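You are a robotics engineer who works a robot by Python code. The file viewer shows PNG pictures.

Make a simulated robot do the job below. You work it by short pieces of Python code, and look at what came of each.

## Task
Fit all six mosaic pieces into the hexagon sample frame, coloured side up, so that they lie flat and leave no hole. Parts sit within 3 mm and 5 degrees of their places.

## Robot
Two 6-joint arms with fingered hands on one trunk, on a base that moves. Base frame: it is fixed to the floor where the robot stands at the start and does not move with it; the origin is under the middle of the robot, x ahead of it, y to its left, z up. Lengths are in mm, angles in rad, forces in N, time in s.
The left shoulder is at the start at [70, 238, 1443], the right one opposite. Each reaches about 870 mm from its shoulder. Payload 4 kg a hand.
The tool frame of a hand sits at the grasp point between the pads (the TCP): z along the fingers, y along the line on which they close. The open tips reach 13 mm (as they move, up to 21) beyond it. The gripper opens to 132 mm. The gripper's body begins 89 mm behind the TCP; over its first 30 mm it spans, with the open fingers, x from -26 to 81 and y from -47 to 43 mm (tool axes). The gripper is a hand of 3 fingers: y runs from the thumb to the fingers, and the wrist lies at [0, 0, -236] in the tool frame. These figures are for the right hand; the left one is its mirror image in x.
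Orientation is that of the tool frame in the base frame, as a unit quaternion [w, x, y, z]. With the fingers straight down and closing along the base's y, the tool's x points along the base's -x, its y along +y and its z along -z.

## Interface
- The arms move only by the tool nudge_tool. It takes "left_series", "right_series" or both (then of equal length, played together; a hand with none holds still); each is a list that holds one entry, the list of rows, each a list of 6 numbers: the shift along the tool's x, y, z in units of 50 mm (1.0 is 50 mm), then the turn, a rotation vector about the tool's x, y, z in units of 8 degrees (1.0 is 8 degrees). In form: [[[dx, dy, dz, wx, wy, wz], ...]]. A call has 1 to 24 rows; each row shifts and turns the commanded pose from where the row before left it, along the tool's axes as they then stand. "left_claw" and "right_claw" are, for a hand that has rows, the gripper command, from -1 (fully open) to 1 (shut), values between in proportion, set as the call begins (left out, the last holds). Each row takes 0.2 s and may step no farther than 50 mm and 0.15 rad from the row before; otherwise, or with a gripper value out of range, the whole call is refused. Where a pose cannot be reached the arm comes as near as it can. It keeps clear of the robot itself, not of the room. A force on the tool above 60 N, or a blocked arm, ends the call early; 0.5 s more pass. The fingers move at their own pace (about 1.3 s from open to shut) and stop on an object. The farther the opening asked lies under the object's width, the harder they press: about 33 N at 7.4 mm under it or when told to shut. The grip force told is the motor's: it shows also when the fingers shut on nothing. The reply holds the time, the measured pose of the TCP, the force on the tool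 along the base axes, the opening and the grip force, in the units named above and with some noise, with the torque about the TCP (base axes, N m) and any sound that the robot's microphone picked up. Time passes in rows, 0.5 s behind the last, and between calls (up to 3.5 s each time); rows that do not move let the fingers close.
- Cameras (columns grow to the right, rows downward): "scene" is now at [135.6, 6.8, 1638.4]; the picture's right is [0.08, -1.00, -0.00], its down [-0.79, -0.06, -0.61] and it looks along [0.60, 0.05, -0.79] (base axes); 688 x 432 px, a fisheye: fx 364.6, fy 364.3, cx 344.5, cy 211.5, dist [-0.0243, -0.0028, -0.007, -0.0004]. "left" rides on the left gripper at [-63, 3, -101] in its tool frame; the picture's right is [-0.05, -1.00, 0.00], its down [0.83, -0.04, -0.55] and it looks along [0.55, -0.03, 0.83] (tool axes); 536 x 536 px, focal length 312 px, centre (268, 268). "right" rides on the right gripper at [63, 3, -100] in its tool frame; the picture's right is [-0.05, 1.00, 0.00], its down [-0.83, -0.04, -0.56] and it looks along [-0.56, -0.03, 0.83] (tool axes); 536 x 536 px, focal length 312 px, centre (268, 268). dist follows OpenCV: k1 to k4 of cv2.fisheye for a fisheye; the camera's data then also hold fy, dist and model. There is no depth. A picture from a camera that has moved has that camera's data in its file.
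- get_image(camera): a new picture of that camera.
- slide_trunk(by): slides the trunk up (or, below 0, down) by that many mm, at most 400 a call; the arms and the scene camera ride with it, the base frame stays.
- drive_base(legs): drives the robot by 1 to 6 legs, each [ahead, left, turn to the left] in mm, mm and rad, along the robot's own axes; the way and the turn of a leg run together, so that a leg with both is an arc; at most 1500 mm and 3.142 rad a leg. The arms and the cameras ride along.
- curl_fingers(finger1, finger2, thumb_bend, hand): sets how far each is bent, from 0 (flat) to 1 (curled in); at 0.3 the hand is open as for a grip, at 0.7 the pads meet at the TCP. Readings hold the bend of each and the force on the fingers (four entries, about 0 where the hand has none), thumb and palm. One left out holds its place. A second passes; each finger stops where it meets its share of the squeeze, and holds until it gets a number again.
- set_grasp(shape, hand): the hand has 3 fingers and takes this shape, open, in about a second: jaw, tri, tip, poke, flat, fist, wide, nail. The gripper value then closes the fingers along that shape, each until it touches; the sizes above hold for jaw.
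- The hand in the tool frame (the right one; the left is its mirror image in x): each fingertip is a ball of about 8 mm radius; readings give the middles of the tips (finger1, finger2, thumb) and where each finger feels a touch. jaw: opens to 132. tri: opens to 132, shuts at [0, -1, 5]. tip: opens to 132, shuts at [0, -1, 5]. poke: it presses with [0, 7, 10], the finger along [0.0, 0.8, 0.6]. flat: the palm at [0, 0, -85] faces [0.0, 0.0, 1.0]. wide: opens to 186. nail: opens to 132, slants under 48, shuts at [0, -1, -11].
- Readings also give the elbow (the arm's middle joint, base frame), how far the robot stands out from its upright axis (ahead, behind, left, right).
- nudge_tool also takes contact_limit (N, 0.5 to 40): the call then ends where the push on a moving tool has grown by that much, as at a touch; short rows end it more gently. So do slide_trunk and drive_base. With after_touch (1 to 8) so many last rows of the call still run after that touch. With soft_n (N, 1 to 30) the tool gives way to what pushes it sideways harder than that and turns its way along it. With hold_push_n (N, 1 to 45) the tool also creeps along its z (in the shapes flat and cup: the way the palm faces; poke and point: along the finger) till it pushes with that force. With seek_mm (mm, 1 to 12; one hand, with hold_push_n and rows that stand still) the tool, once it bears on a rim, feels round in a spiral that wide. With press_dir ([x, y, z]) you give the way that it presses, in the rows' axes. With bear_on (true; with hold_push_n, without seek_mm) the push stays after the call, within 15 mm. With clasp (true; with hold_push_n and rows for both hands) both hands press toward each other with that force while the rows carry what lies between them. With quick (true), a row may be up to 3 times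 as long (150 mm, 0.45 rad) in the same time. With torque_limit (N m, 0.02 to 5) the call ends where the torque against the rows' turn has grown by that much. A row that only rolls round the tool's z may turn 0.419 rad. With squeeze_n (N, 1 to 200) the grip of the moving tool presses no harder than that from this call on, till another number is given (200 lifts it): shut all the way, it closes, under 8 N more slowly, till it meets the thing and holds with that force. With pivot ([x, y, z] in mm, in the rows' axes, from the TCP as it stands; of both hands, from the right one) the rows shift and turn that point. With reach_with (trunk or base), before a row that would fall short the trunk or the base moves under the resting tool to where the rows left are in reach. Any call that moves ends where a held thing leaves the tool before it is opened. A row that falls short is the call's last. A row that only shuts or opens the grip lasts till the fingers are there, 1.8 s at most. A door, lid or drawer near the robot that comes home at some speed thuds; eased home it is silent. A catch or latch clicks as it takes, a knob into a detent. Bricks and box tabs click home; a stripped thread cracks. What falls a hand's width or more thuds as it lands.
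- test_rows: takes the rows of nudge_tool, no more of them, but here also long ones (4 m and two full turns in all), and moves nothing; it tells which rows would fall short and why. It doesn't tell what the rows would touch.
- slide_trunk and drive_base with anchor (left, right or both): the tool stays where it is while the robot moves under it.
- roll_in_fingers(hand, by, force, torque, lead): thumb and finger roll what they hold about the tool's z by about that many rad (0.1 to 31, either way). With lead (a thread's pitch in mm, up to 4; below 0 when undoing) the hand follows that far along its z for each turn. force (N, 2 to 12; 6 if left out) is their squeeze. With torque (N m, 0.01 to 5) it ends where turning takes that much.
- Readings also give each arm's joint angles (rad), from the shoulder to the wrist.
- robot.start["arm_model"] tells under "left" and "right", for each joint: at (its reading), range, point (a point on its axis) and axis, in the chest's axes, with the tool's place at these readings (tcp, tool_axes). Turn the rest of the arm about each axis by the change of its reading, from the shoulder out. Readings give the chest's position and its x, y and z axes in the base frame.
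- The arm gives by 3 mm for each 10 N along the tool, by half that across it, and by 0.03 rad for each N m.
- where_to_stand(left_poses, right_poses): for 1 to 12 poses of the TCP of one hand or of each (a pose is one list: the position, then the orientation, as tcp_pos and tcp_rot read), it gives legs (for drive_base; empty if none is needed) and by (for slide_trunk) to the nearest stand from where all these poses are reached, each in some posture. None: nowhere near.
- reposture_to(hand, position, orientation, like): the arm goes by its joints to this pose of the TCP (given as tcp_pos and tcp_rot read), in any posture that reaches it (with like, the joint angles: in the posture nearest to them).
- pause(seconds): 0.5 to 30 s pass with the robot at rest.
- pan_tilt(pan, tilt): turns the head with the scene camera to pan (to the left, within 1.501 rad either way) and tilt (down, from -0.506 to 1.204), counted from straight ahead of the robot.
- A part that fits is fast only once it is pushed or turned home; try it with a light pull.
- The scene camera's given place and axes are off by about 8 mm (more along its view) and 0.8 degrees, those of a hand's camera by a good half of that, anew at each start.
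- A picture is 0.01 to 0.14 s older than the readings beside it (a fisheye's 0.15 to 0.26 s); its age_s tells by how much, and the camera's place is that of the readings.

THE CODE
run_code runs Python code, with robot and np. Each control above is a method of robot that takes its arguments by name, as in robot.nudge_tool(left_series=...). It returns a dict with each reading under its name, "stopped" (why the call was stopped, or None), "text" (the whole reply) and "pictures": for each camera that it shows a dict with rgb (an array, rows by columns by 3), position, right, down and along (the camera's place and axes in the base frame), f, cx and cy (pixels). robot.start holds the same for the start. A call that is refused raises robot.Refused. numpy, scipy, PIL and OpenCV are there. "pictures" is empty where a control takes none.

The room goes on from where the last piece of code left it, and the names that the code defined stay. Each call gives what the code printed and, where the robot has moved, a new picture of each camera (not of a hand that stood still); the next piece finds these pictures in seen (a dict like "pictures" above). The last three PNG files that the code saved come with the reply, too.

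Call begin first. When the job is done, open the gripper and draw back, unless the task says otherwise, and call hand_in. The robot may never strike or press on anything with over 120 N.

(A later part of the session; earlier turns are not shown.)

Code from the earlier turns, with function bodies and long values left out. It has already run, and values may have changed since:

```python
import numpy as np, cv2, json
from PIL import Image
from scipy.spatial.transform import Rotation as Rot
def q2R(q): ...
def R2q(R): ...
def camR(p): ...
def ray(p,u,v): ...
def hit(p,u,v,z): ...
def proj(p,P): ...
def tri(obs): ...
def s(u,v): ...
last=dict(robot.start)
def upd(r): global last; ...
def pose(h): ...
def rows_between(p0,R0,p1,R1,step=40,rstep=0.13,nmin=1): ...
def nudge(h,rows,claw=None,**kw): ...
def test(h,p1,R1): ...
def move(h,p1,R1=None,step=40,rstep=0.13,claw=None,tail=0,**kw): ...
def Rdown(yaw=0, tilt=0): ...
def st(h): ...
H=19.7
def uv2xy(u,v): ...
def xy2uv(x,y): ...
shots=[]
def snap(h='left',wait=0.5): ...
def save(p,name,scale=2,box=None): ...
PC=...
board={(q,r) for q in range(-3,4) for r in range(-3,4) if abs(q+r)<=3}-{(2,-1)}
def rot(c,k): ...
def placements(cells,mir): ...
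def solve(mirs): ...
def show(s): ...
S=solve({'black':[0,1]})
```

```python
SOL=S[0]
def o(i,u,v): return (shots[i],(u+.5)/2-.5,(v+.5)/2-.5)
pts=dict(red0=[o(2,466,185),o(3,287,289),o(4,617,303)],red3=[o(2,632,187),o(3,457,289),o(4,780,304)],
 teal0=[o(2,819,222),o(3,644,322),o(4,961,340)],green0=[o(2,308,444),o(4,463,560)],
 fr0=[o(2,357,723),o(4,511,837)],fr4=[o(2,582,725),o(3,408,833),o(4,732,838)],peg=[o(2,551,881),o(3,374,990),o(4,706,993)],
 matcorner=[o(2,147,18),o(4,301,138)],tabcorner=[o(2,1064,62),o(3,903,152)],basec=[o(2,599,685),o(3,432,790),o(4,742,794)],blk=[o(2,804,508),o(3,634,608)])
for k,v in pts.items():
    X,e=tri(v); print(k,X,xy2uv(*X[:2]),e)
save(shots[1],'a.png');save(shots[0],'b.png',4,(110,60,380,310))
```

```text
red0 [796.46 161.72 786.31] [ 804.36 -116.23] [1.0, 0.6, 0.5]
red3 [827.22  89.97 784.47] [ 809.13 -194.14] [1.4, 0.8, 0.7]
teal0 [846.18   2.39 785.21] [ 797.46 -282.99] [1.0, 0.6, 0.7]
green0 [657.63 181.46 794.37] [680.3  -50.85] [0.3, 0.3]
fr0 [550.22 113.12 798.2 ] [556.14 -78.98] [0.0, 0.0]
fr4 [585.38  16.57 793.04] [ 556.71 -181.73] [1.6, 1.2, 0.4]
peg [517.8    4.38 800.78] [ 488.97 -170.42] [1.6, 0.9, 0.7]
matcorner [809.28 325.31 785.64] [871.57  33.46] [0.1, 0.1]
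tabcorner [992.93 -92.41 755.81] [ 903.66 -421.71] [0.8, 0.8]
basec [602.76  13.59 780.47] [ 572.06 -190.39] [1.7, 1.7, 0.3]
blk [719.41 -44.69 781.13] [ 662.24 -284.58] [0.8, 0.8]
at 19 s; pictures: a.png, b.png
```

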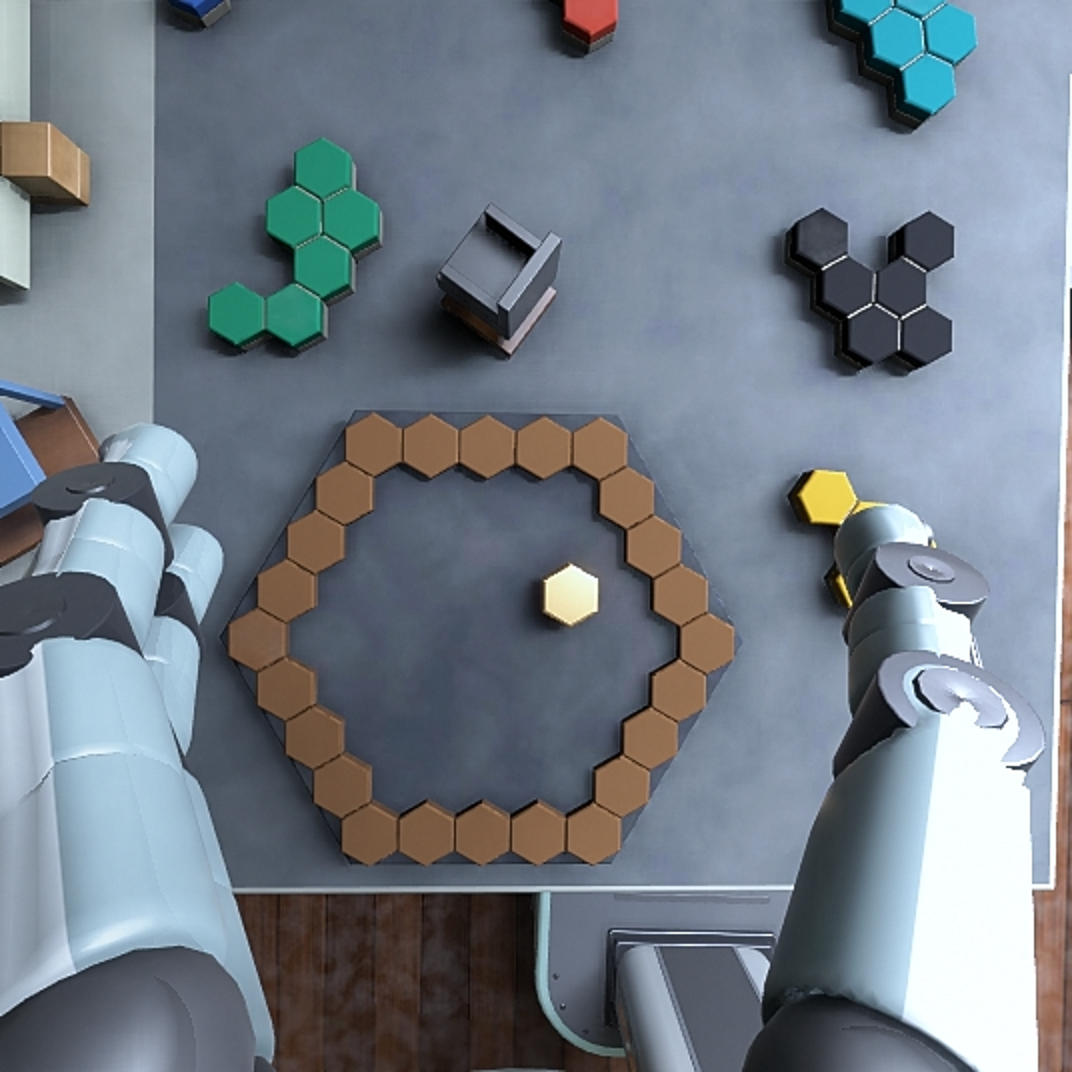

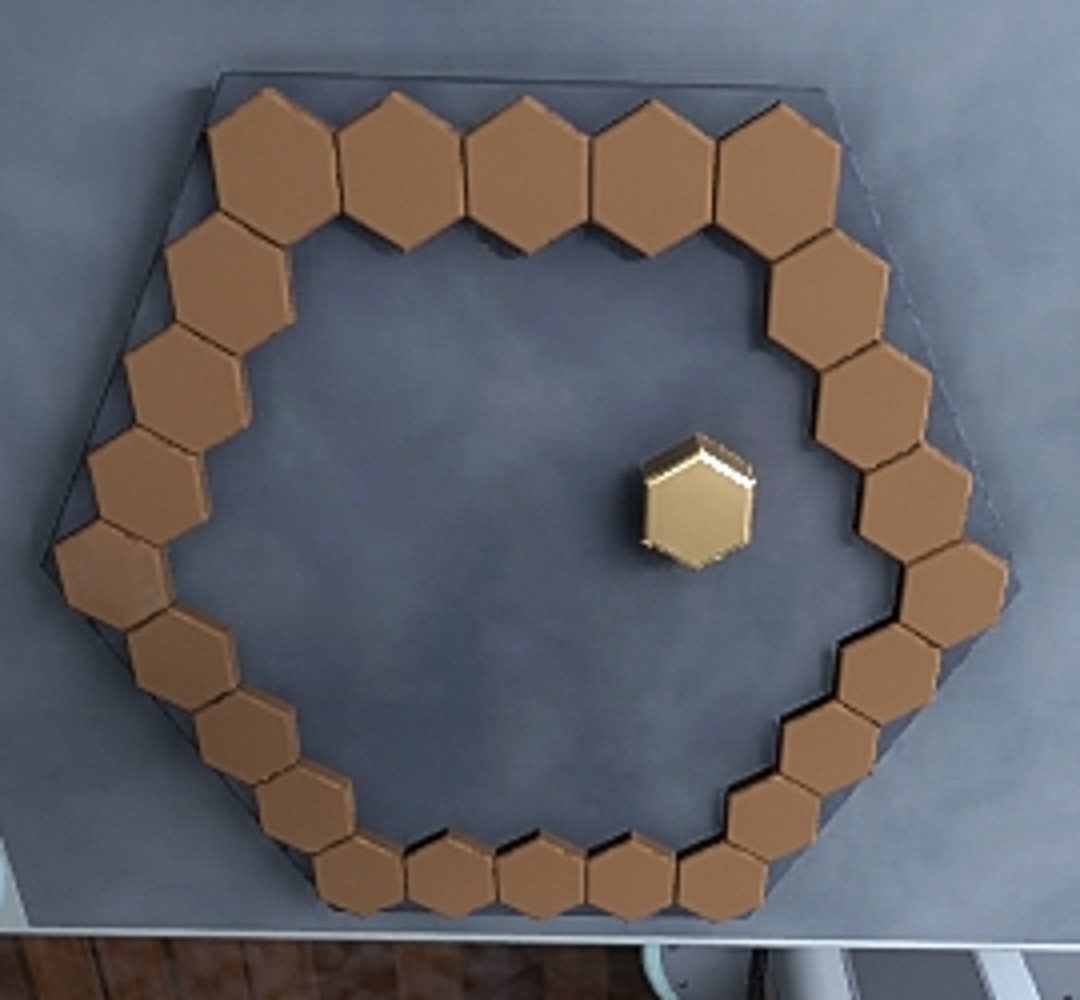

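```python
for i in range(4):
    p=snap(); print(p['tcp'],last['left_tcp_rot'],p['position'],np.array(p['along']).round(4).tolist(),np.array(p['right']).round(4).tolist(),last['robot x, y, heading'])
move('left',[*uv2xy(560,-150),930],Rdown(H,0)); st('left')
for u,v,z,yaw in [(510,-320,830,0),(470,-130,830,0),(470,-130,830,90),(470,-130,830,-90),(790,-310,830,0),(790,0,830,0)]:
    print(u,v,yaw,test('left',[*uv2xy(u,v),z],Rdown(H+yaw,0)))
```

```text
[684.7 162.5 960.7] [0.28, -0.166, 0.944, 0.048] [ 681.2  163.7 1079.1] [-0.0021, -0.0325, -0.9995] [0.3824, -0.9235, 0.0292] [164.3, -374.6, 0.344]
[684.7 162.5 960.7] [0.28, -0.166, 0.944, 0.048] [ 681.1  163.7 1079.1] [-0.0021, -0.0325, -0.9995] [0.3824, -0.9235, 0.0292] [164.3, -374.6, 0.344]
[684.7 162.5 960.7] [0.28, -0.166, 0.944, 0.048] [ 681.1  163.7 1079.1] [-0.0021, -0.0324, -0.9995] [0.3825, -0.9235, 0.0291] [164.3, -374.6, 0.344]
[684.7 162.6 960.7] [0.28, -0.166, 0.944, 0.048] [ 681.1  163.8 1079.1] [-0.0021, -0.0324, -0.9995] [0.3825, -0.9235, 0.0291] [164.3, -374.6, 0.344]
left p [579.3  48.5 931.4] z [ 0.  0. -1.] yaw 19.58 F [-0.3, -0.7, -0.9] w 131.8 g 0.1 q [0.361, 0.051, 0.0, 1.354, 0.047, -1.71, 1.562]
510 -320 0 left hand would fall short: row 4, 5, 6 (row 4: the arm would meet the robot's body; short by 24.0 mm and 0.0 rad; no clear posture reaches the last pose from here; it does with the base 0.0 mm ahead and -100.0 to the left; it does with the tool turned by [-0.489, -0.175, 0.0] rad about the base axes; with reach_with the robot looks for a place from which the rows are in reach)
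left fingertips at the last pose, as now bent (base frame): [[573.0, -57.0, 823.0], [551.0, -65.0, 823.0], [612.0, -201.0, 823.0]]
470 -130 0 every row is in reach
left fingertips at the last pose, as now bent (base frame): [[472.0, 108.0, 823.0], [449.0, 100.0, 823.0], [511.0, -36.0, 824.0]]
470 -130 90 left hand would fall short: row 13 (row 13: joint 6 at its end (1 is at the shoulder); short by 9.0 mm and 0.122 rad; no clear posture reaches the last pose from here; it does with the base 0.0 mm ahead and -100.0 to the left; it does with the tool turned by [-0.105, -0.244, 0.0] rad about the base axes; with reach_with the robot looks for a place from which the rows are in reach)
left fingertips at the last pose, as now bent (base frame): [[411.0, 21.0, 823.0], [419.0, -2.0, 823.0], [556.0, 60.0, 824.0]]
470 -130 -90 every row is in reach
left fingertips at the last pose, as now bent (base frame): [[559.0, 48.0, 823.0], [551.0, 71.0, 823.0], [415.0, 9.0, 824.0]]
790 -310 0 left hand would fall short: row 4, 5, 6, 7, 8 (row 4: the arm is stretched; short by 27.0 mm and 0.0 rad; no clear posture reaches the last pose from here; it does with the base 141.0 mm ahead and -141.0 to the left and the trunk moved by -150.0; with reach_with the robot looks for a place from which the rows are in reach)
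left fingertips at the last pose, as now bent (base frame): [[833.0, 47.0, 822.0], [811.0, 39.0, 822.0], [872.0, -98.0, 823.0]]
790 0 0 left hand would fall short: row 4, 5, 6, 7, 8 (row 4: the arm is stretched; short by 30.0 mm and 0.0 rad; no clear posture reaches the last pose from here; it does with the base 200.0 mm ahead and 0.0 to the left and the trunk moved by -150.0; with reach_with the robot looks for a place from which the rows are in reach)
left fingertips at the last pose, as now bent (base frame): [[729.0, 339.0, 822.0], [707.0, 331.0, 822.0], [768.0, 194.0, 823.0]]
at 23 s; pictures: scene, left
```

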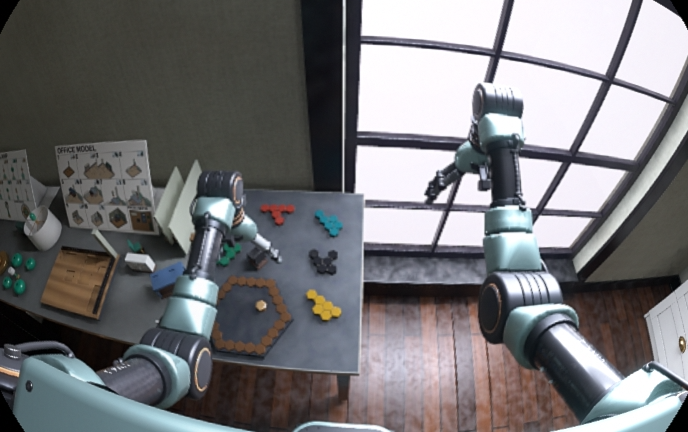

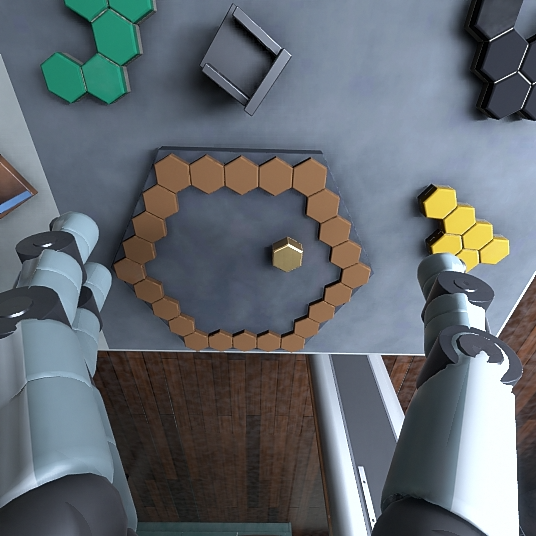

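```python
cal=[0,1,2]
snap(); cal.append(len(shots)-1)
for u,v,z,yaw,tilt in [(500,-130,900,0,0),(490,-130,900,60,0),(490,-130,860,30,0),(500,-130,845,0,0),(490,-150,880,-60,0),(460,-150,880,-120,0),(445,-130,880,-180,0),(450,-130,920,-220,0),(450,-140,850,-150,0),(470,-140,880,-90,0),(470,-130,880,0,20)]:
    r=move('left',[*uv2xy(u,v),z],Rdown(H+yaw,tilt)); p=snap(); cal.append(len(shots)-1); st('left')
ims=[shots[i]['rgb'] for i in cal[3:]]
Image.fromarray(np.vstack([np.hstack(ims[i:i+4]) for i in (0,4,8)])).save('a.png')
save(shots[cal[7]],'b.png',3,(60,60,480,400))
```

```text
left p [513.2  44.1 896.4] z [-0. -0. -1.] yaw 19.58 F [-1.0, -0.1, 0.0] w 131.8 g 0.0 q [0.152, 0.11, 0.0, 1.524, 0.106, -1.674, 1.567]
left p [504.8  42.7 900. ] z [ 0. -0. -1.] yaw 79.77 F [0.1, 0.2, -0.2] w 131.8 g 0.0 q [0.124, 0.119, 0.0, 1.571, 0.119, -1.689, 2.625]
left p [504.9  43.6 862.1] z [ 0.  0. -1.] yaw 49.8 F [-1.0, -0.7, 0.3] w 131.8 g 0.1 q [0.127, 0.106, 0.0, 1.44, 0.106, -1.564, 2.087]
left p [514.   46.4 843.4] z [-0.01 -0.   -1.  ] yaw 19.45 F [0.3, 0.7, 0.5] w 131.8 g 0.1 q [0.176, 0.096, 0.0, 1.325, 0.096, -1.508, 1.548]
left p [513.1  23.6 880. ] z [-0.  0. -1.] yaw -40.13 F [-0.1, 0.2, -0.7] w 131.8 g 0.2 q [0.127, 0.052, 0.0, 1.506, 0.051, -1.63, 0.525]
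left p [483.9  14.3 879.8] z [ 0.  0. -1.] yaw -100.14 F [-1.0, -0.6, 0.6] w 131.8 g 0.0 q [0.031, 0.061, 0.0, 1.618, 0.061, -1.644, -0.515]
left p [463.2  26.3 880.9] z [ 0. -0. -1.] yaw -160.3 F [-0.7, -0.3, 0.0] w 131.8 g 0.1 q [-0.017, 0.127, 0.0, 1.665, 0.133, -1.644, -1.557]
left p [464.9  29.2 920.2] z [ 0.  0. -1.] yaw 159.38 F [0.5, 0.2, 0.2] w 131.8 g 0.2 q [-0.002, 0.145, 0.0, 1.772, 0.148, -1.759, -2.241]
left p [473.6  19.1 850.4] z [-0. -0. -1.] yaw -130.1 F [0.3, 0.0, -0.5] w 131.8 g 0.1 q [0.014, 0.082, 0.0, 1.538, 0.08, -1.553, -1.042]
left p [488.   27.3 879.4] z [-0.01  0.   -1.  ] yaw -70.62 F [-0.3, 0.0, 0.1] w 131.8 g 0.1 q [0.061, 0.089, 0.0, 1.581, 0.084, -1.642, 0.0]
left p [488.7  37.6 880.2] z [ 0.33  0.12 -0.94] yaw 19.67 F [-0.8, 1.2, -0.1] w 131.8 g 0.0 q [-0.187, 0.147, 0.0, 1.785, 0.131, -1.241, 1.609]
at 51 s; pictures: scene, left, b.png
```

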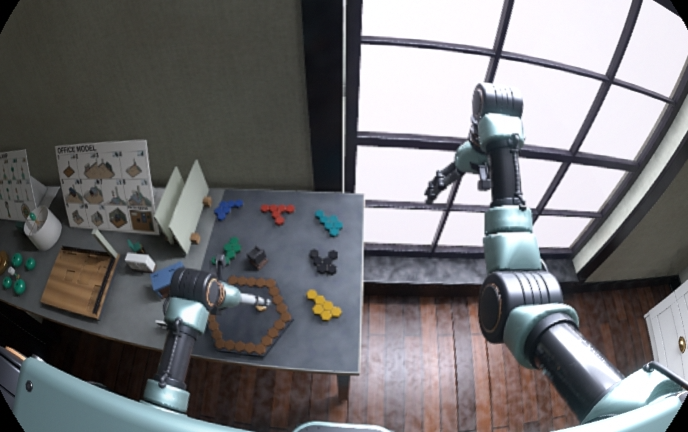

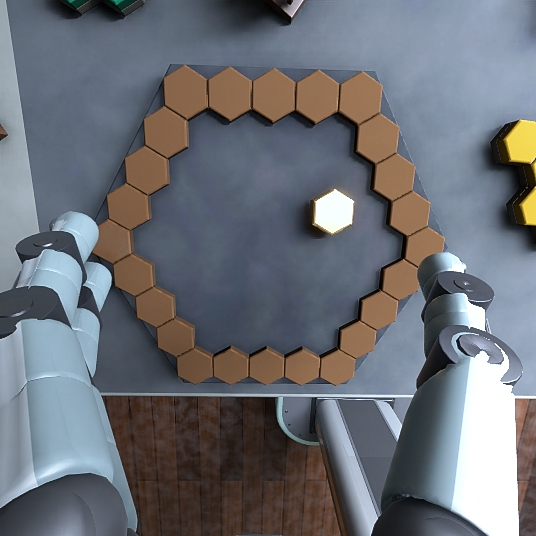

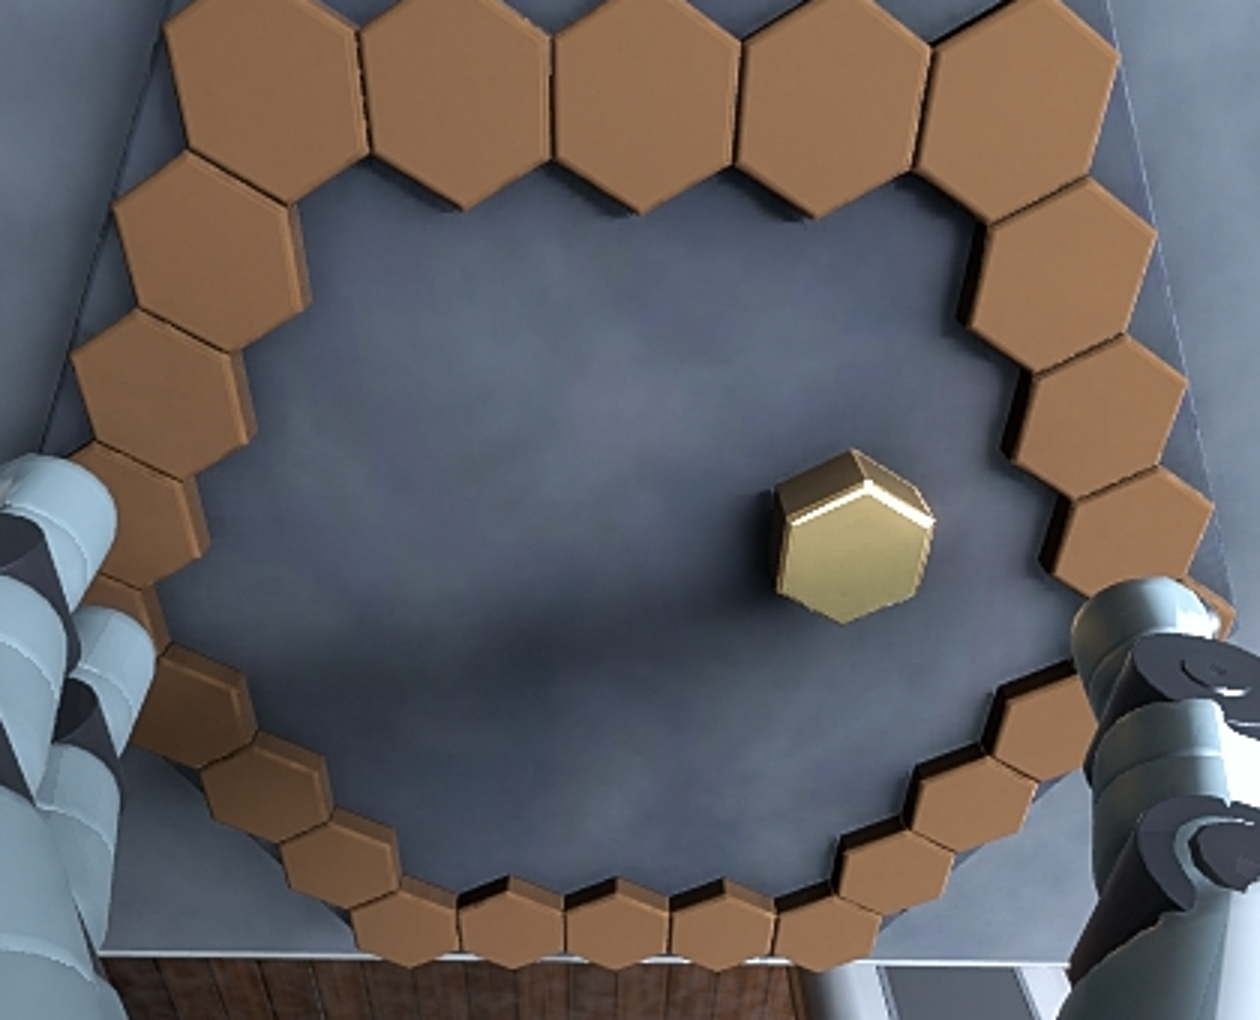

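```python
from scipy.optimize import least_squares
from scipy.ndimage import map_coordinates, gaussian_filter, gaussian_filter1d
NB=[(1,0),(0,1),(-1,1),(-1,0),(0,-1),(1,-1)]
def lat(c,pitch):
    c=np.asarray(c,float); return np.stack([pitch*(c[...,0]+c[...,1]/2),-pitch*c[...,1]*np.sqrt(3)/2],-1)
def L2W(XY,ps):  # ps=(x,y,z,thetadeg)
    t=np.radians(ps[3]); XY=np.atleast_2d(XY)
    return np.c_[ps[0]+XY[:,1]*np.cos(t)+XY[:,0]*np.sin(t), ps[1]+XY[:,1]*np.sin(t)-XY[:,0]*np.cos(t), np.full(len(XY),ps[2])]
def samples(cells,ts=(-.3,-.1,.1,.3)):
    C=[];N=[];T=[];sh=[]
    for c in cells:
        for d in NB:
            n=(c[0]+d[0],c[1]+d[1]); s=n in cells
            if s and n<c: continue
            nn=lat(d,1.)
            for t in ts:
                C.append(lat(c,1.)+nn*.5+np.array([-nn[1],nn[0]])*t/np.sqrt(3));N.append(nn);sh.append(s)
    return np.array(C),np.array(N),np.array(sh)
RING=[(q,r) for q in range(-4,5) for r in range(-4,5) if max(abs(q),abs(r),abs(q+r))==4]
RS=samples(RING)
def cam(pos,R,f=311.5): return dict(position=pos,right=R[:,0],down=R[:,1],along=R[:,2],f=f,cx=267.5,cy=267.5)
def edge_meas(feat,gray,c,P,Nw,Tw,sh,L=6,thr=6,gthr=8,groove=-1):
    a=proj(c,P); t=proj(c,P+Tw*.5)-a; t/=np.linalg.norm(t,axis=1)[:,None]
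    n=np.c_[-t[:,1],t[:,0]]; n*=np.sign(np.sum(n*(proj(c,P+Nw*.5)-a),1))[:,None]
    ss=np.arange(-L-2,L+2.01,.25)
    def prof(im):
        return np.mean([map_coordinates(im,[a[:,1,None]+n[:,1,None]*ss+k*t[:,1,None],a[:,0,None]+n[:,0,None]*ss+k*t[:,0,None]],order=1,mode='nearest') for k in(-1,0,1)],0)
    g=-gaussian_filter1d(prof(feat),2.5,axis=1,order=1)*4
    pg=prof(gray); gg=groove*(gaussian_filter1d(pg,2,axis=1)-gaussian_filter1d(pg,8,axis=1))
    sc=np.where(sh[:,None],gg,g); sc[:,np.abs(ss)>L]=-1e9
    i=sc.argmax(1); k=np.arange(len(i)); m=sc[k,i]
    y0,y2=sc[k,i-1],sc[k,i+1]; den=y0-2*m+y2
    off=ss[i]+np.where(np.abs(den)>1e-9,.25*.5*(y0-y2)/den,0)
    ok=(m>np.where(sh,gthr,thr))&(np.abs(ss[i])<L-.1)&(a>4).all(1)&(a<531).all(1)
    return a+n*off[:,None],n,ok
def ringpts(ps,pitch,inset):
    C,N,sh=RS
    P=L2W(C*pitch-N*inset*(~sh)[:,None],ps); z0=(0,0,0,ps[3])
    return P,L2W(N,z0),L2W(np.c_[-N[:,1],N[:,0]],z0),sh
def ringfeat(p):
    im=p['rgb'].astype(float); return im[...,0]-im[...,2], im.mean(2)
def dcam(c,x): return cam(np.array(c['position'])+x[:3],Rot.from_rotvec(x[3:6]).as_matrix()@orth(camR(c)),c['f'])
def orth(R):
    u,_,vt=np.linalg.svd(R); return u@vt
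def fit_ring_cam(p,c,ps,pitch,inset=0.2,Ls=(10,7,4,3,2)):
    feat,gray=ringfeat(p); P,Nw,Tw,sh=ringpts(ps,pitch,inset)
    for L in Ls:
        m,n,ok=edge_meas(feat,gray,c,P,Nw,Tw,sh,L)
        facing=np.sum((np.array(c['position'])-P)*Nw,1)>0
        if L<7: ok&=(sh|~facing)
        else: ok&=~sh
        f=lambda x:np.sum((proj(dcam(c,x),P[ok])-m[ok])*n[ok],1)
        r=least_squares(f,np.zeros(6),loss='soft_l1' if L>3 else 'cauchy',f_scale=.5,x_scale=[1,1,1,.005,.005,.005]); c=dcam(c,r.x)
    return c,(m,n,ok),r.fun
FR=[*uv2xy(467,-130),792,H+.3]; PITCH=25.8
fits={}
for i in cal:
    p=shots[i]; c,me,res=fit_ring_cam(p,p,FR,PITCH); fits[i]=(c,me)
    print(i,me[2].sum(),np.median(np.abs(res)).round(2),(np.abs(res)>1).sum(),'dpos',c['position']-p['position'],'drot',np.degrees(Rot.from_matrix(camR(c)@orth(camR(p)).T).as_rotvec()))
```

```text
0 312 0.08 0 dpos [ 3.56  3.56 -4.61] drot [-0.35 -0.18 -1.01]
1 312 0.08 0 dpos [ 0.88  4.03 -1.75] drot [-0.46 -0.45 -1.14]
2 189 0.11 1 dpos [ 0.64  0.61 -1.84] drot [-0.38 -0.19 -1.05]
9 293 0.11 0 dpos [ 5.37  3.08 -5.06] drot [-0.34 -0.3  -1.03]
10 328 0.12 0 dpos [ 4.72  3.62 -6.34] drot [-0.33 -0.26 -1.09]
11 328 0.09 0 dpos [ 0.2  11.19 -5.36] drot [-0.04 -0.38 -1.01]
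12 287 0.16 1 dpos [ 4.18  8.47 -4.65] drot [-0.25 -0.33 -0.95]
13 278 0.16 0 dpos [ 5.36  3.18 -4.19] drot [-0.23 -0.27 -0.92]
14 325 0.09 1 dpos [ 0.97 -3.79 -4.58] drot [-0.36  0.05 -1.04]
15 315 0.11 0 dpos [-6.92 -3.97 -4.74] drot [-0.11  0.11 -1.09]
16 322 0.11 0 dpos [-12.36   3.53  -4.44] drot [ 0.07  0.05 -1.05]
17 315 0.11 0 dpos [-11.12  10.62  -5.06] drot [ 0.08 -0.02 -0.95]
18 283 0.14 3 dpos [-9.93 -0.47 -3.83] drot [ 0.04  0.16 -1.08]
19 291 0.1 0 dpos [-3.59 -5.14 -4.06] drot [-0.27 -0.03 -1.03]
20 300 0.1 0 dpos [ 2.5   5.16 -1.27] drot [-0.39 -0.34 -1.16]
at 51 s; pictures: none, as the robot has not moved
```

```python
def corr(p,k):
    R=orth(camR(p)); return cam(np.array(p['position'])+R@k[:3],R@Rot.from_rotvec(np.radians(k[3:6])).as_matrix(),k[6])
def resid(x,ids):
    out=[]
    for i in ids:
        m,n,ok=fits[i][1]; P=ringpts(x[7:11],x[11],x[12])[0]
        out.append(np.sum((proj(corr(shots[i],x[:7]),P[ok])-m[ok])*n[ok],1))
    return out
x0=np.r_[0,0,0,0,0,0,311.5,FR,PITCH,.2]
r=least_squares(lambda x:np.concatenate(resid(x,cal)),x0,loss='soft_l1',f_scale=.5,x_scale='jac')
print(r.x); print([np.sqrt(np.mean(e**2)).round(2) for e in resid(r.x,cal)])
K=r.x[:7].copy(); FR=r.x[7:11].copy(); PITCH=r.x[11]
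def fit_ring(p,ps=None,Ls=(6,3,2),freez=False):
    ps=np.array(FR if ps is None else ps,float); c=corr(p,K); feat,gray=ringfeat(p)
    for L in Ls:
        P,Nw,Tw,sh=ringpts(ps,PITCH,.2)
        m,n,ok=edge_meas(feat,gray,c,P,Nw,Tw,sh,L)
        facing=np.sum((np.array(c['position'])-P)*Nw,1)>0
        ok&=(sh|~facing)
        w=np.array([1,1,1. if freez else 0,1])
        f=lambda x:np.sum((proj(c,ringpts(ps+x*w,PITCH,.2)[0][ok])-m[ok])*n[ok],1)
        r=least_squares(f,np.zeros(4),loss='cauchy',f_scale=.5); ps=ps+r.x*w
    return ps,int(ok.sum()),float(np.median(np.abs(r.fun)).round(2))
for i in cal:
    ps,n,e=fit_ring(shots[i],freez=True); print(i,ps-FR,n,e)
```

```text
[  1.21  -4.37  -9.45   0.21   0.35  -0.12 311.32 486.56  31.56 799.44  21.32  26.16   0.25]
[np.float64(1.49), np.float64(0.54), np.float64(0.32), np.float64(0.78), np.float64(0.83), np.float64(0.32), np.float64(0.63), np.float64(0.49), np.float64(0.36), np.float64(1.01), np.float64(0.65), np.float64(1.24), np.float64(1.22), np.float64(0.46), np.float64(0.99)]
0 [ 1.46  0.3  -1.72  0.03] 312 0.09
1 [-0.69  0.07 -0.01 -0.02] 320 0.08
2 [-0.12  0.06 -0.65 -0.1 ] 189 0.12
9 [-1.07 -0.58 -0.23  0.06] 293 0.15
10 [0.61 0.18 1.4  0.09] 328 0.14
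11 [-0.06  0.09  0.26  0.02] 328 0.15
12 [-0.45  0.01  0.04 -0.04] 295 0.23
13 [-0.14  0.35  0.01 -0.08] 286 0.17
14 [ 0.26 -0.05 -0.02  0.03] 325 0.12
15 [-0.91  0.11  0.07  0.05] 323 0.11
16 [ 0.35  0.43 -0.49 -0.01] 322 0.15
17 [ 0.96 -0.81 -0.41 -0.09] 319 0.13
18 [-0.72 -0.27 -0.52  0.04] 283 0.19
19 [ 0.25  0.24 -0.42 -0.01] 291 0.12
20 [ 0.71 -0.38 -0.77  0.05] 300 0.11
at 51 s; pictures: none, as the robot has not moved
```

```python
print(xy2uv(*last['right_tcp_pos'][:2]))
move('left',[*uv2xy(520,-150),940],Rdown(H,0))
move('right',[*uv2xy(560,-640),1020],Rdown(H,0))
st('right')
print(test('right',[*uv2xy(560,-640),1020],Rdown(H+90,0)))
```

```text
[ 641.29 -615.08]
right p [ 741.  -410.4 1021.1] z [-0. -0. -1.] yaw 19.56 F [0.1, -0.6, -0.4] w 131.9 g 0.1 q [0.415, -0.028, 0.0, 1.562, -0.03, -1.976, -1.571]
right hand would fall short: row 13 (row 13: joint 6 at its end (1 is at the shoulder); short by 0.0 mm and 0.14 rad; no clear posture reaches the last pose from here; it does with the base 141.0 mm ahead and 141.0 to the left; it does with the tool turned by [-0.105, -0.244, 0.0] rad about the base axes; with reach_with the robot looks for a place from which the rows are in reach)
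right fingertips at the last pose, as now bent (base frame): [[678.0, -452.0, 1014.0], [669.0, -429.0, 1014.0], [814.0, -390.0, 1016.0]]
at 54 s; pictures: scene, right, left
```

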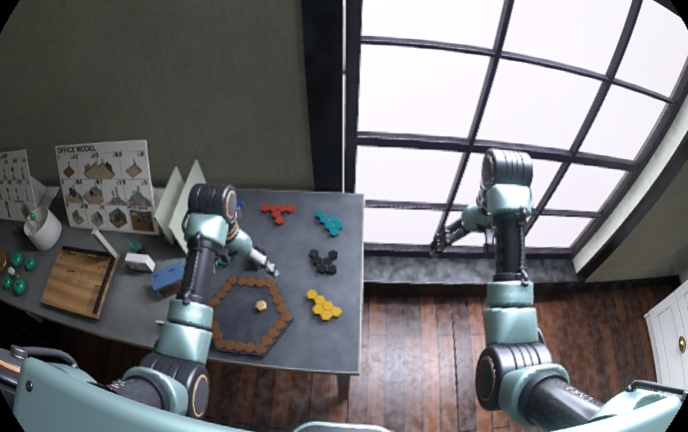

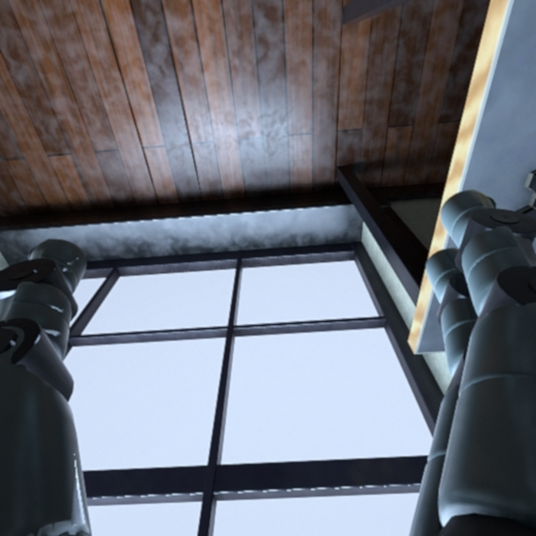

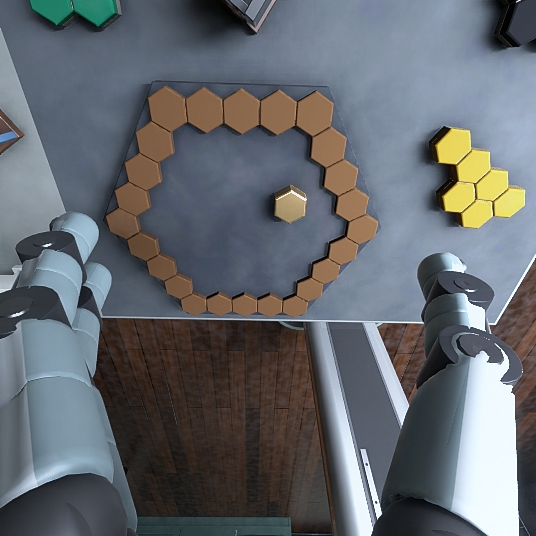

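```python
move('right',[*uv2xy(520,-650),1000],Rdown(H-90,0))
move('right',[*uv2xy(500,-650),1000],Rdown(H-175,15))
st('right')
move('right',[*uv2xy(500,-650),1000],Rdown(H-175,-15))
st('right')
pr=snap('right'); save(pr,'a.png')
```

```text
right p [ 703.5 -439.2  998.3] z [-0.04 -0.06 -1.  ] yaw -94.77 F [0.4, 0.2, 0.5] w 131.9 g 0.0 q [0.302, -0.019, 0.0, 1.655, -0.068, -2.012, 0.403]
right p [ 689.2 -444.2 1000. ] z [ 0.23  0.1  -0.97] yaw -155.47 F [-0.5, -0.2, 1.0] w 131.9 g 0.0 q [0.03, 0.04, 0.0, 1.979, 0.061, -1.749, 1.504]
at 61 s; pictures: scene, right, a.png
```

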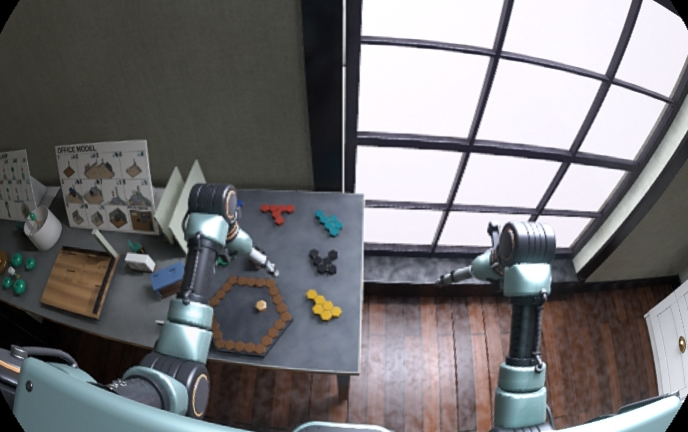

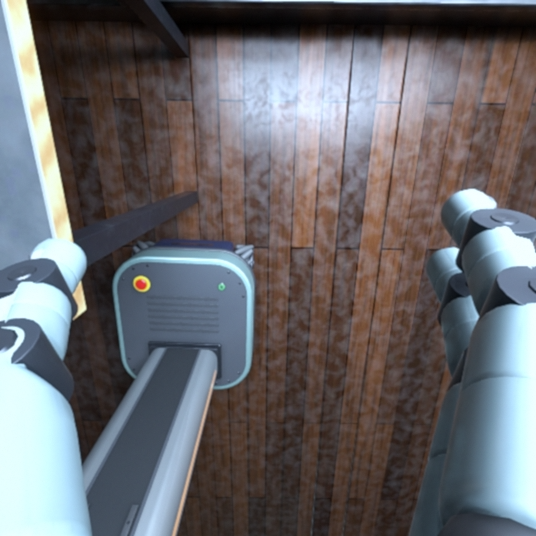

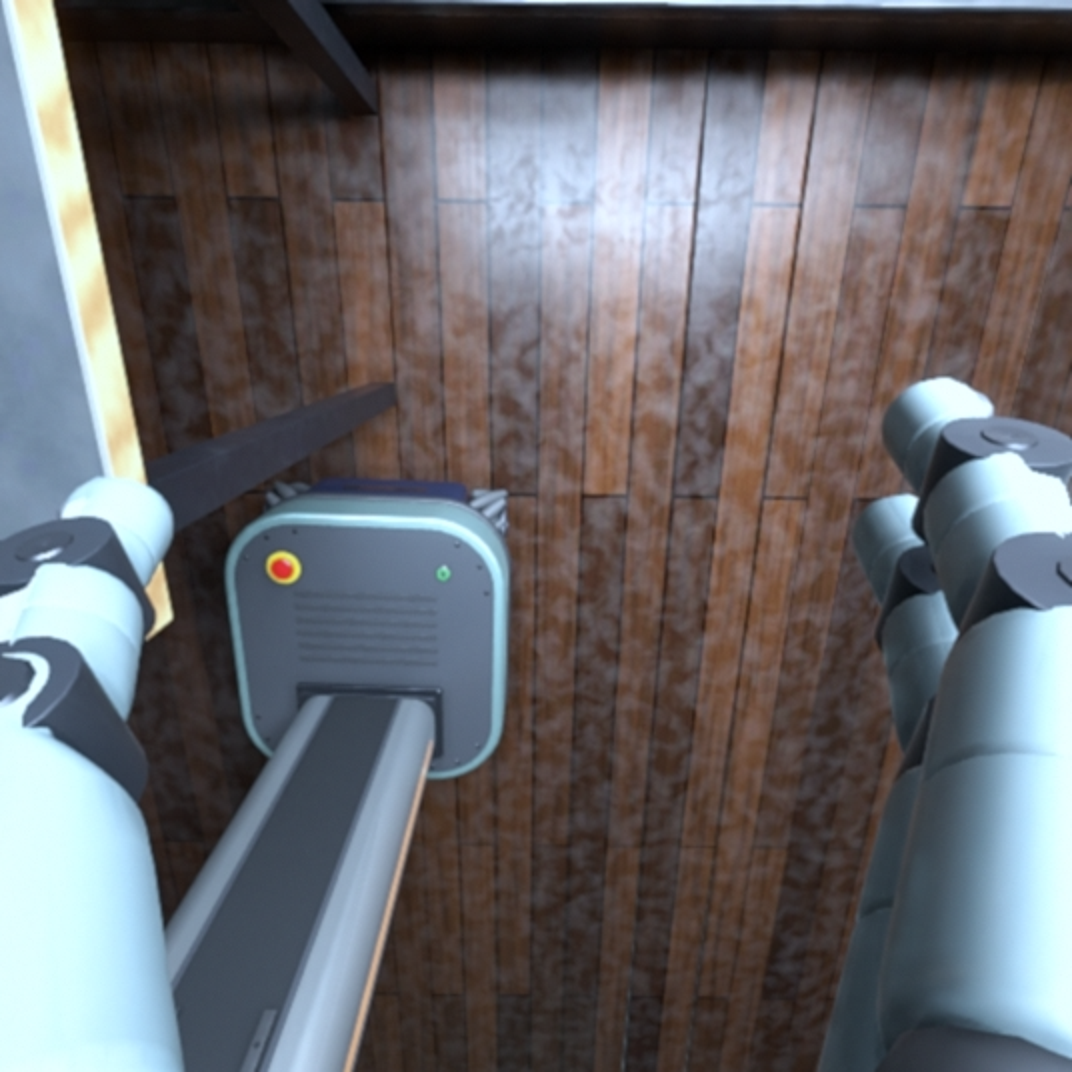

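```python
print('base',xy2uv(*last['robot x, y, heading'][:2]))
for n,(u,v,z) in dict(leg1=(396,383,0),leg2=(397,403,0),leg3=(372,383,0),wheel=(505,492,50),wheelL=(268,490,50),front=(390,481,130),topfront=(390,503,290),topL=(226,570,290),topR=(505,580,290),rear=(450,778,290),col=(360,695,290),wall=(600,50,0)).items():
    print(n,xy2uv(*hit(pr,u/2,v/2,z)[:2]))
```

```text
base [  28.41 -408.06]
leg1 [ 422.82 -398.5 ]
leg2 [ 388.39 -398.98]
leg3 [ 421.27 -356.49]
wheel [ 247.02 -595.36]
wheelL [ 234.48 -176.14]
front [ 279.8  -412.34]
topfront [ 289.9 -449.8]
topL [ 180.82 -210.37]
topR [ 181.36 -610.35]
rear [-169.26 -528.27]
col [ -19.34 -391.15]
wall [ 918.61 -720.84]
at 61 s; pictures: none, as the robot has not moved
```

```python
AM=robot.start['arm_model']
def fk_chest(h,q):
    m=AM[h]; p=np.array(m['tcp'],float); R=np.array(m['tool_axes'],float).T; el=np.array(m['point'][3],float)
    for j in range(6,-1,-1):
        a=np.array(m['axis'][j],float)
        if np.linalg.norm(a)<.5: continue
        Rj=Rot.from_rotvec(a/np.linalg.norm(a)*(q[j]-m['at'][j])).as_matrix(); o_=np.array(m['point'][j],float)
        p=o_+Rj@(p-o_); R=Rj@R
        if j<3: el=o_+Rj@(el-o_)
    return p,R,el
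def fk(h,q):
    p,R,el=fk_chest(h,q); A=np.array(last['chest axes']).T; c=np.array(last['chest position'])
    return c+A@p,A@R,c+A@el
def ik(h,P,R,base,cz,q0=None):
    # base=(u,v,heading deg rel. H), cz chest z
    A=Rot.from_euler('z',H+base[2],degrees=True).as_matrix(); c=np.r_[uv2xy(*base[:2]),cz]+A@[5,0,0]
    Pc=A.T@(np.array(P)-c); Rc=A.T@R; idx=[0,1,3,4,5,6]
    yaw=np.arctan2(-Rc[0,1],Rc[1,1]); q7=(1.57+yaw+np.pi)%(2*np.pi)-np.pi
    q=np.array([.3,.05,0,1.4,0,-1.7,q7]) if q0 is None else np.array(q0)
    def f(x):
        q[idx]=x; p,Rr,_=fk_chest(h,q); return np.r_[p-Pc,200*Rot.from_matrix(Rr@Rc.T).as_rotvec()]
    r=least_squares(f,q[idx]); q[idx]=r.x
    return q.round(2),round(float(np.linalg.norm(r.fun)),1)
print(fk('left',last['left_joint angles'])[0],last['left_tcp_pos'])
qr=[-0.45,0.12,0,2.3,0,-0.3,1.5]
p,R,el=fk('right',qr); print(xy2uv(*p[:2]),p[2],R[:,2],xy2uv(*el[:2]),el[2])
print(test('right',p,orth(R)))
r=move('right',p,orth(R)); st('right'); print(last['stands out'])
```

```text
[537.49  31.53 941.66] [540.8, 34.0, 940.5]
[ 532.5  -651.78] 1194.4574368054018 [ 0.92  0.38 -0.02] [ -14.43 -684.05] 1142.4404598689287
every row is in reach
right fingertips at the last pose, as now bent (base frame): [[754.0, -498.0, 1220.0], [755.0, -502.0, 1196.0], [697.0, -365.0, 1182.0]]
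right p [ 722.4 -434.1 1195.2] z [ 0.93  0.38 -0.02] yaw -157.61 F [1.2, 0.5, -0.5] w 131.9 g 0.1 q [-0.459, 0.131, 0.0, 2.307, -0.023, -0.298, 1.532]
[577.0, 271.0, 342.0, 333.0]
at 64 s; pictures: scene, right
```

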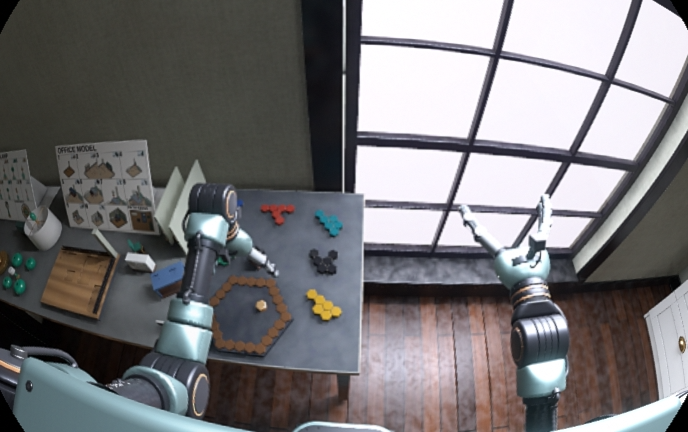

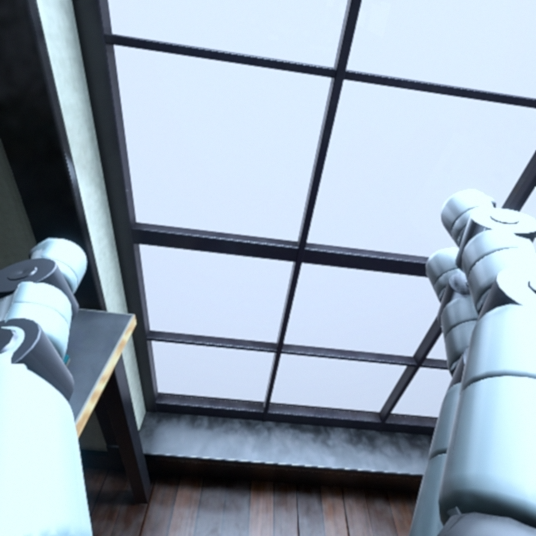

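```python
ims=[]
for shp in ['jaw','tri','nail']:
    upd(robot.set_grasp(shape=shp,hand='left'))
    for c in [0,0.3,0.6,1]:
        r=nudge('left',[[0]*6],claw=c); p=snap(wait=0.5); ims.append(p['rgb'])
        print(shp,c,last['left_gripper_width'],last['left_fingertips'],last['left_bend'])
upd(robot.set_grasp(shape='jaw',hand='left'))
Image.fromarray(np.vstack([np.hstack(ims[i:i+4]) for i in (0,4,8)])).resize((1608,1206)).save('a.png')
```

```text
jaw 0 65.9 [[-12.2, 40.9, 5.4], [11.9, 40.5, 4.9], [0.7, -41.4, 3.4]] [0.5, 0.5, 0.5]
jaw 0.3 46.7 [[-12.2, 31.3, 4.7], [12.3, 30.7, 4.6], [0.0, -32.1, 3.8]] [0.56, 0.56, 0.56]
jaw 0.6 26.1 [[-11.6, 20.9, 4.5], [11.6, 21.7, 5.1], [-0.1, -21.9, 3.9]] [0.62, 0.62, 0.62]
jaw 1 0.4 [[-12.2, -3.6, 2.3], [12.0, -2.5, 2.3], [0.1, 0.9, 0.2]] [0.75, 0.75, 0.75]
tri 0 65.1 [[-11.7, 41.2, 4.5], [11.9, 40.1, 5.1], [-0.2, -41.8, 3.7]] [0.5, 0.5, 0.5]
tri 0.3 45.3 [[-12.8, 30.5, 4.9], [11.9, 31.3, 5.0], [0.6, -31.7, 3.7]] [0.56, 0.56, 0.56]
tri 0.6 26.1 [[-12.2, 20.4, 5.0], [12.3, 20.6, 5.0], [0.1, -22.2, 4.6]] [0.62, 0.62, 0.62]
tri 1 0.0 [[-12.2, -0.5, 2.2], [12.0, -0.9, 2.6], [-0.3, 1.7, 1.1]] [0.74, 0.74, 0.74]
nail 0 65.5 [[-11.6, 39.9, 1.0], [11.7, 39.9, 0.4], [-0.7, -42.2, 0.0]] [0.51, 0.51, 0.44]
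nail 0.3 47.8 [[-12.2, 30.3, -11.1], [11.7, 29.8, -11.2], [0.5, -31.7, -12.7]] [0.6, 0.6, 0.42]
nail 0.6 25.8 [[-12.7, 21.4, -10.5], [11.7, 20.9, -10.9], [0.1, -22.6, -12.0]] [0.67, 0.67, 0.51]
nail 1 0.0 [[-12.2, 1.5, -13.8], [12.3, 1.0, -12.4], [0.3, -3.2, -14.3]] [0.78, 0.78, 0.88]
at 93 s; pictures: scene, a.png
```

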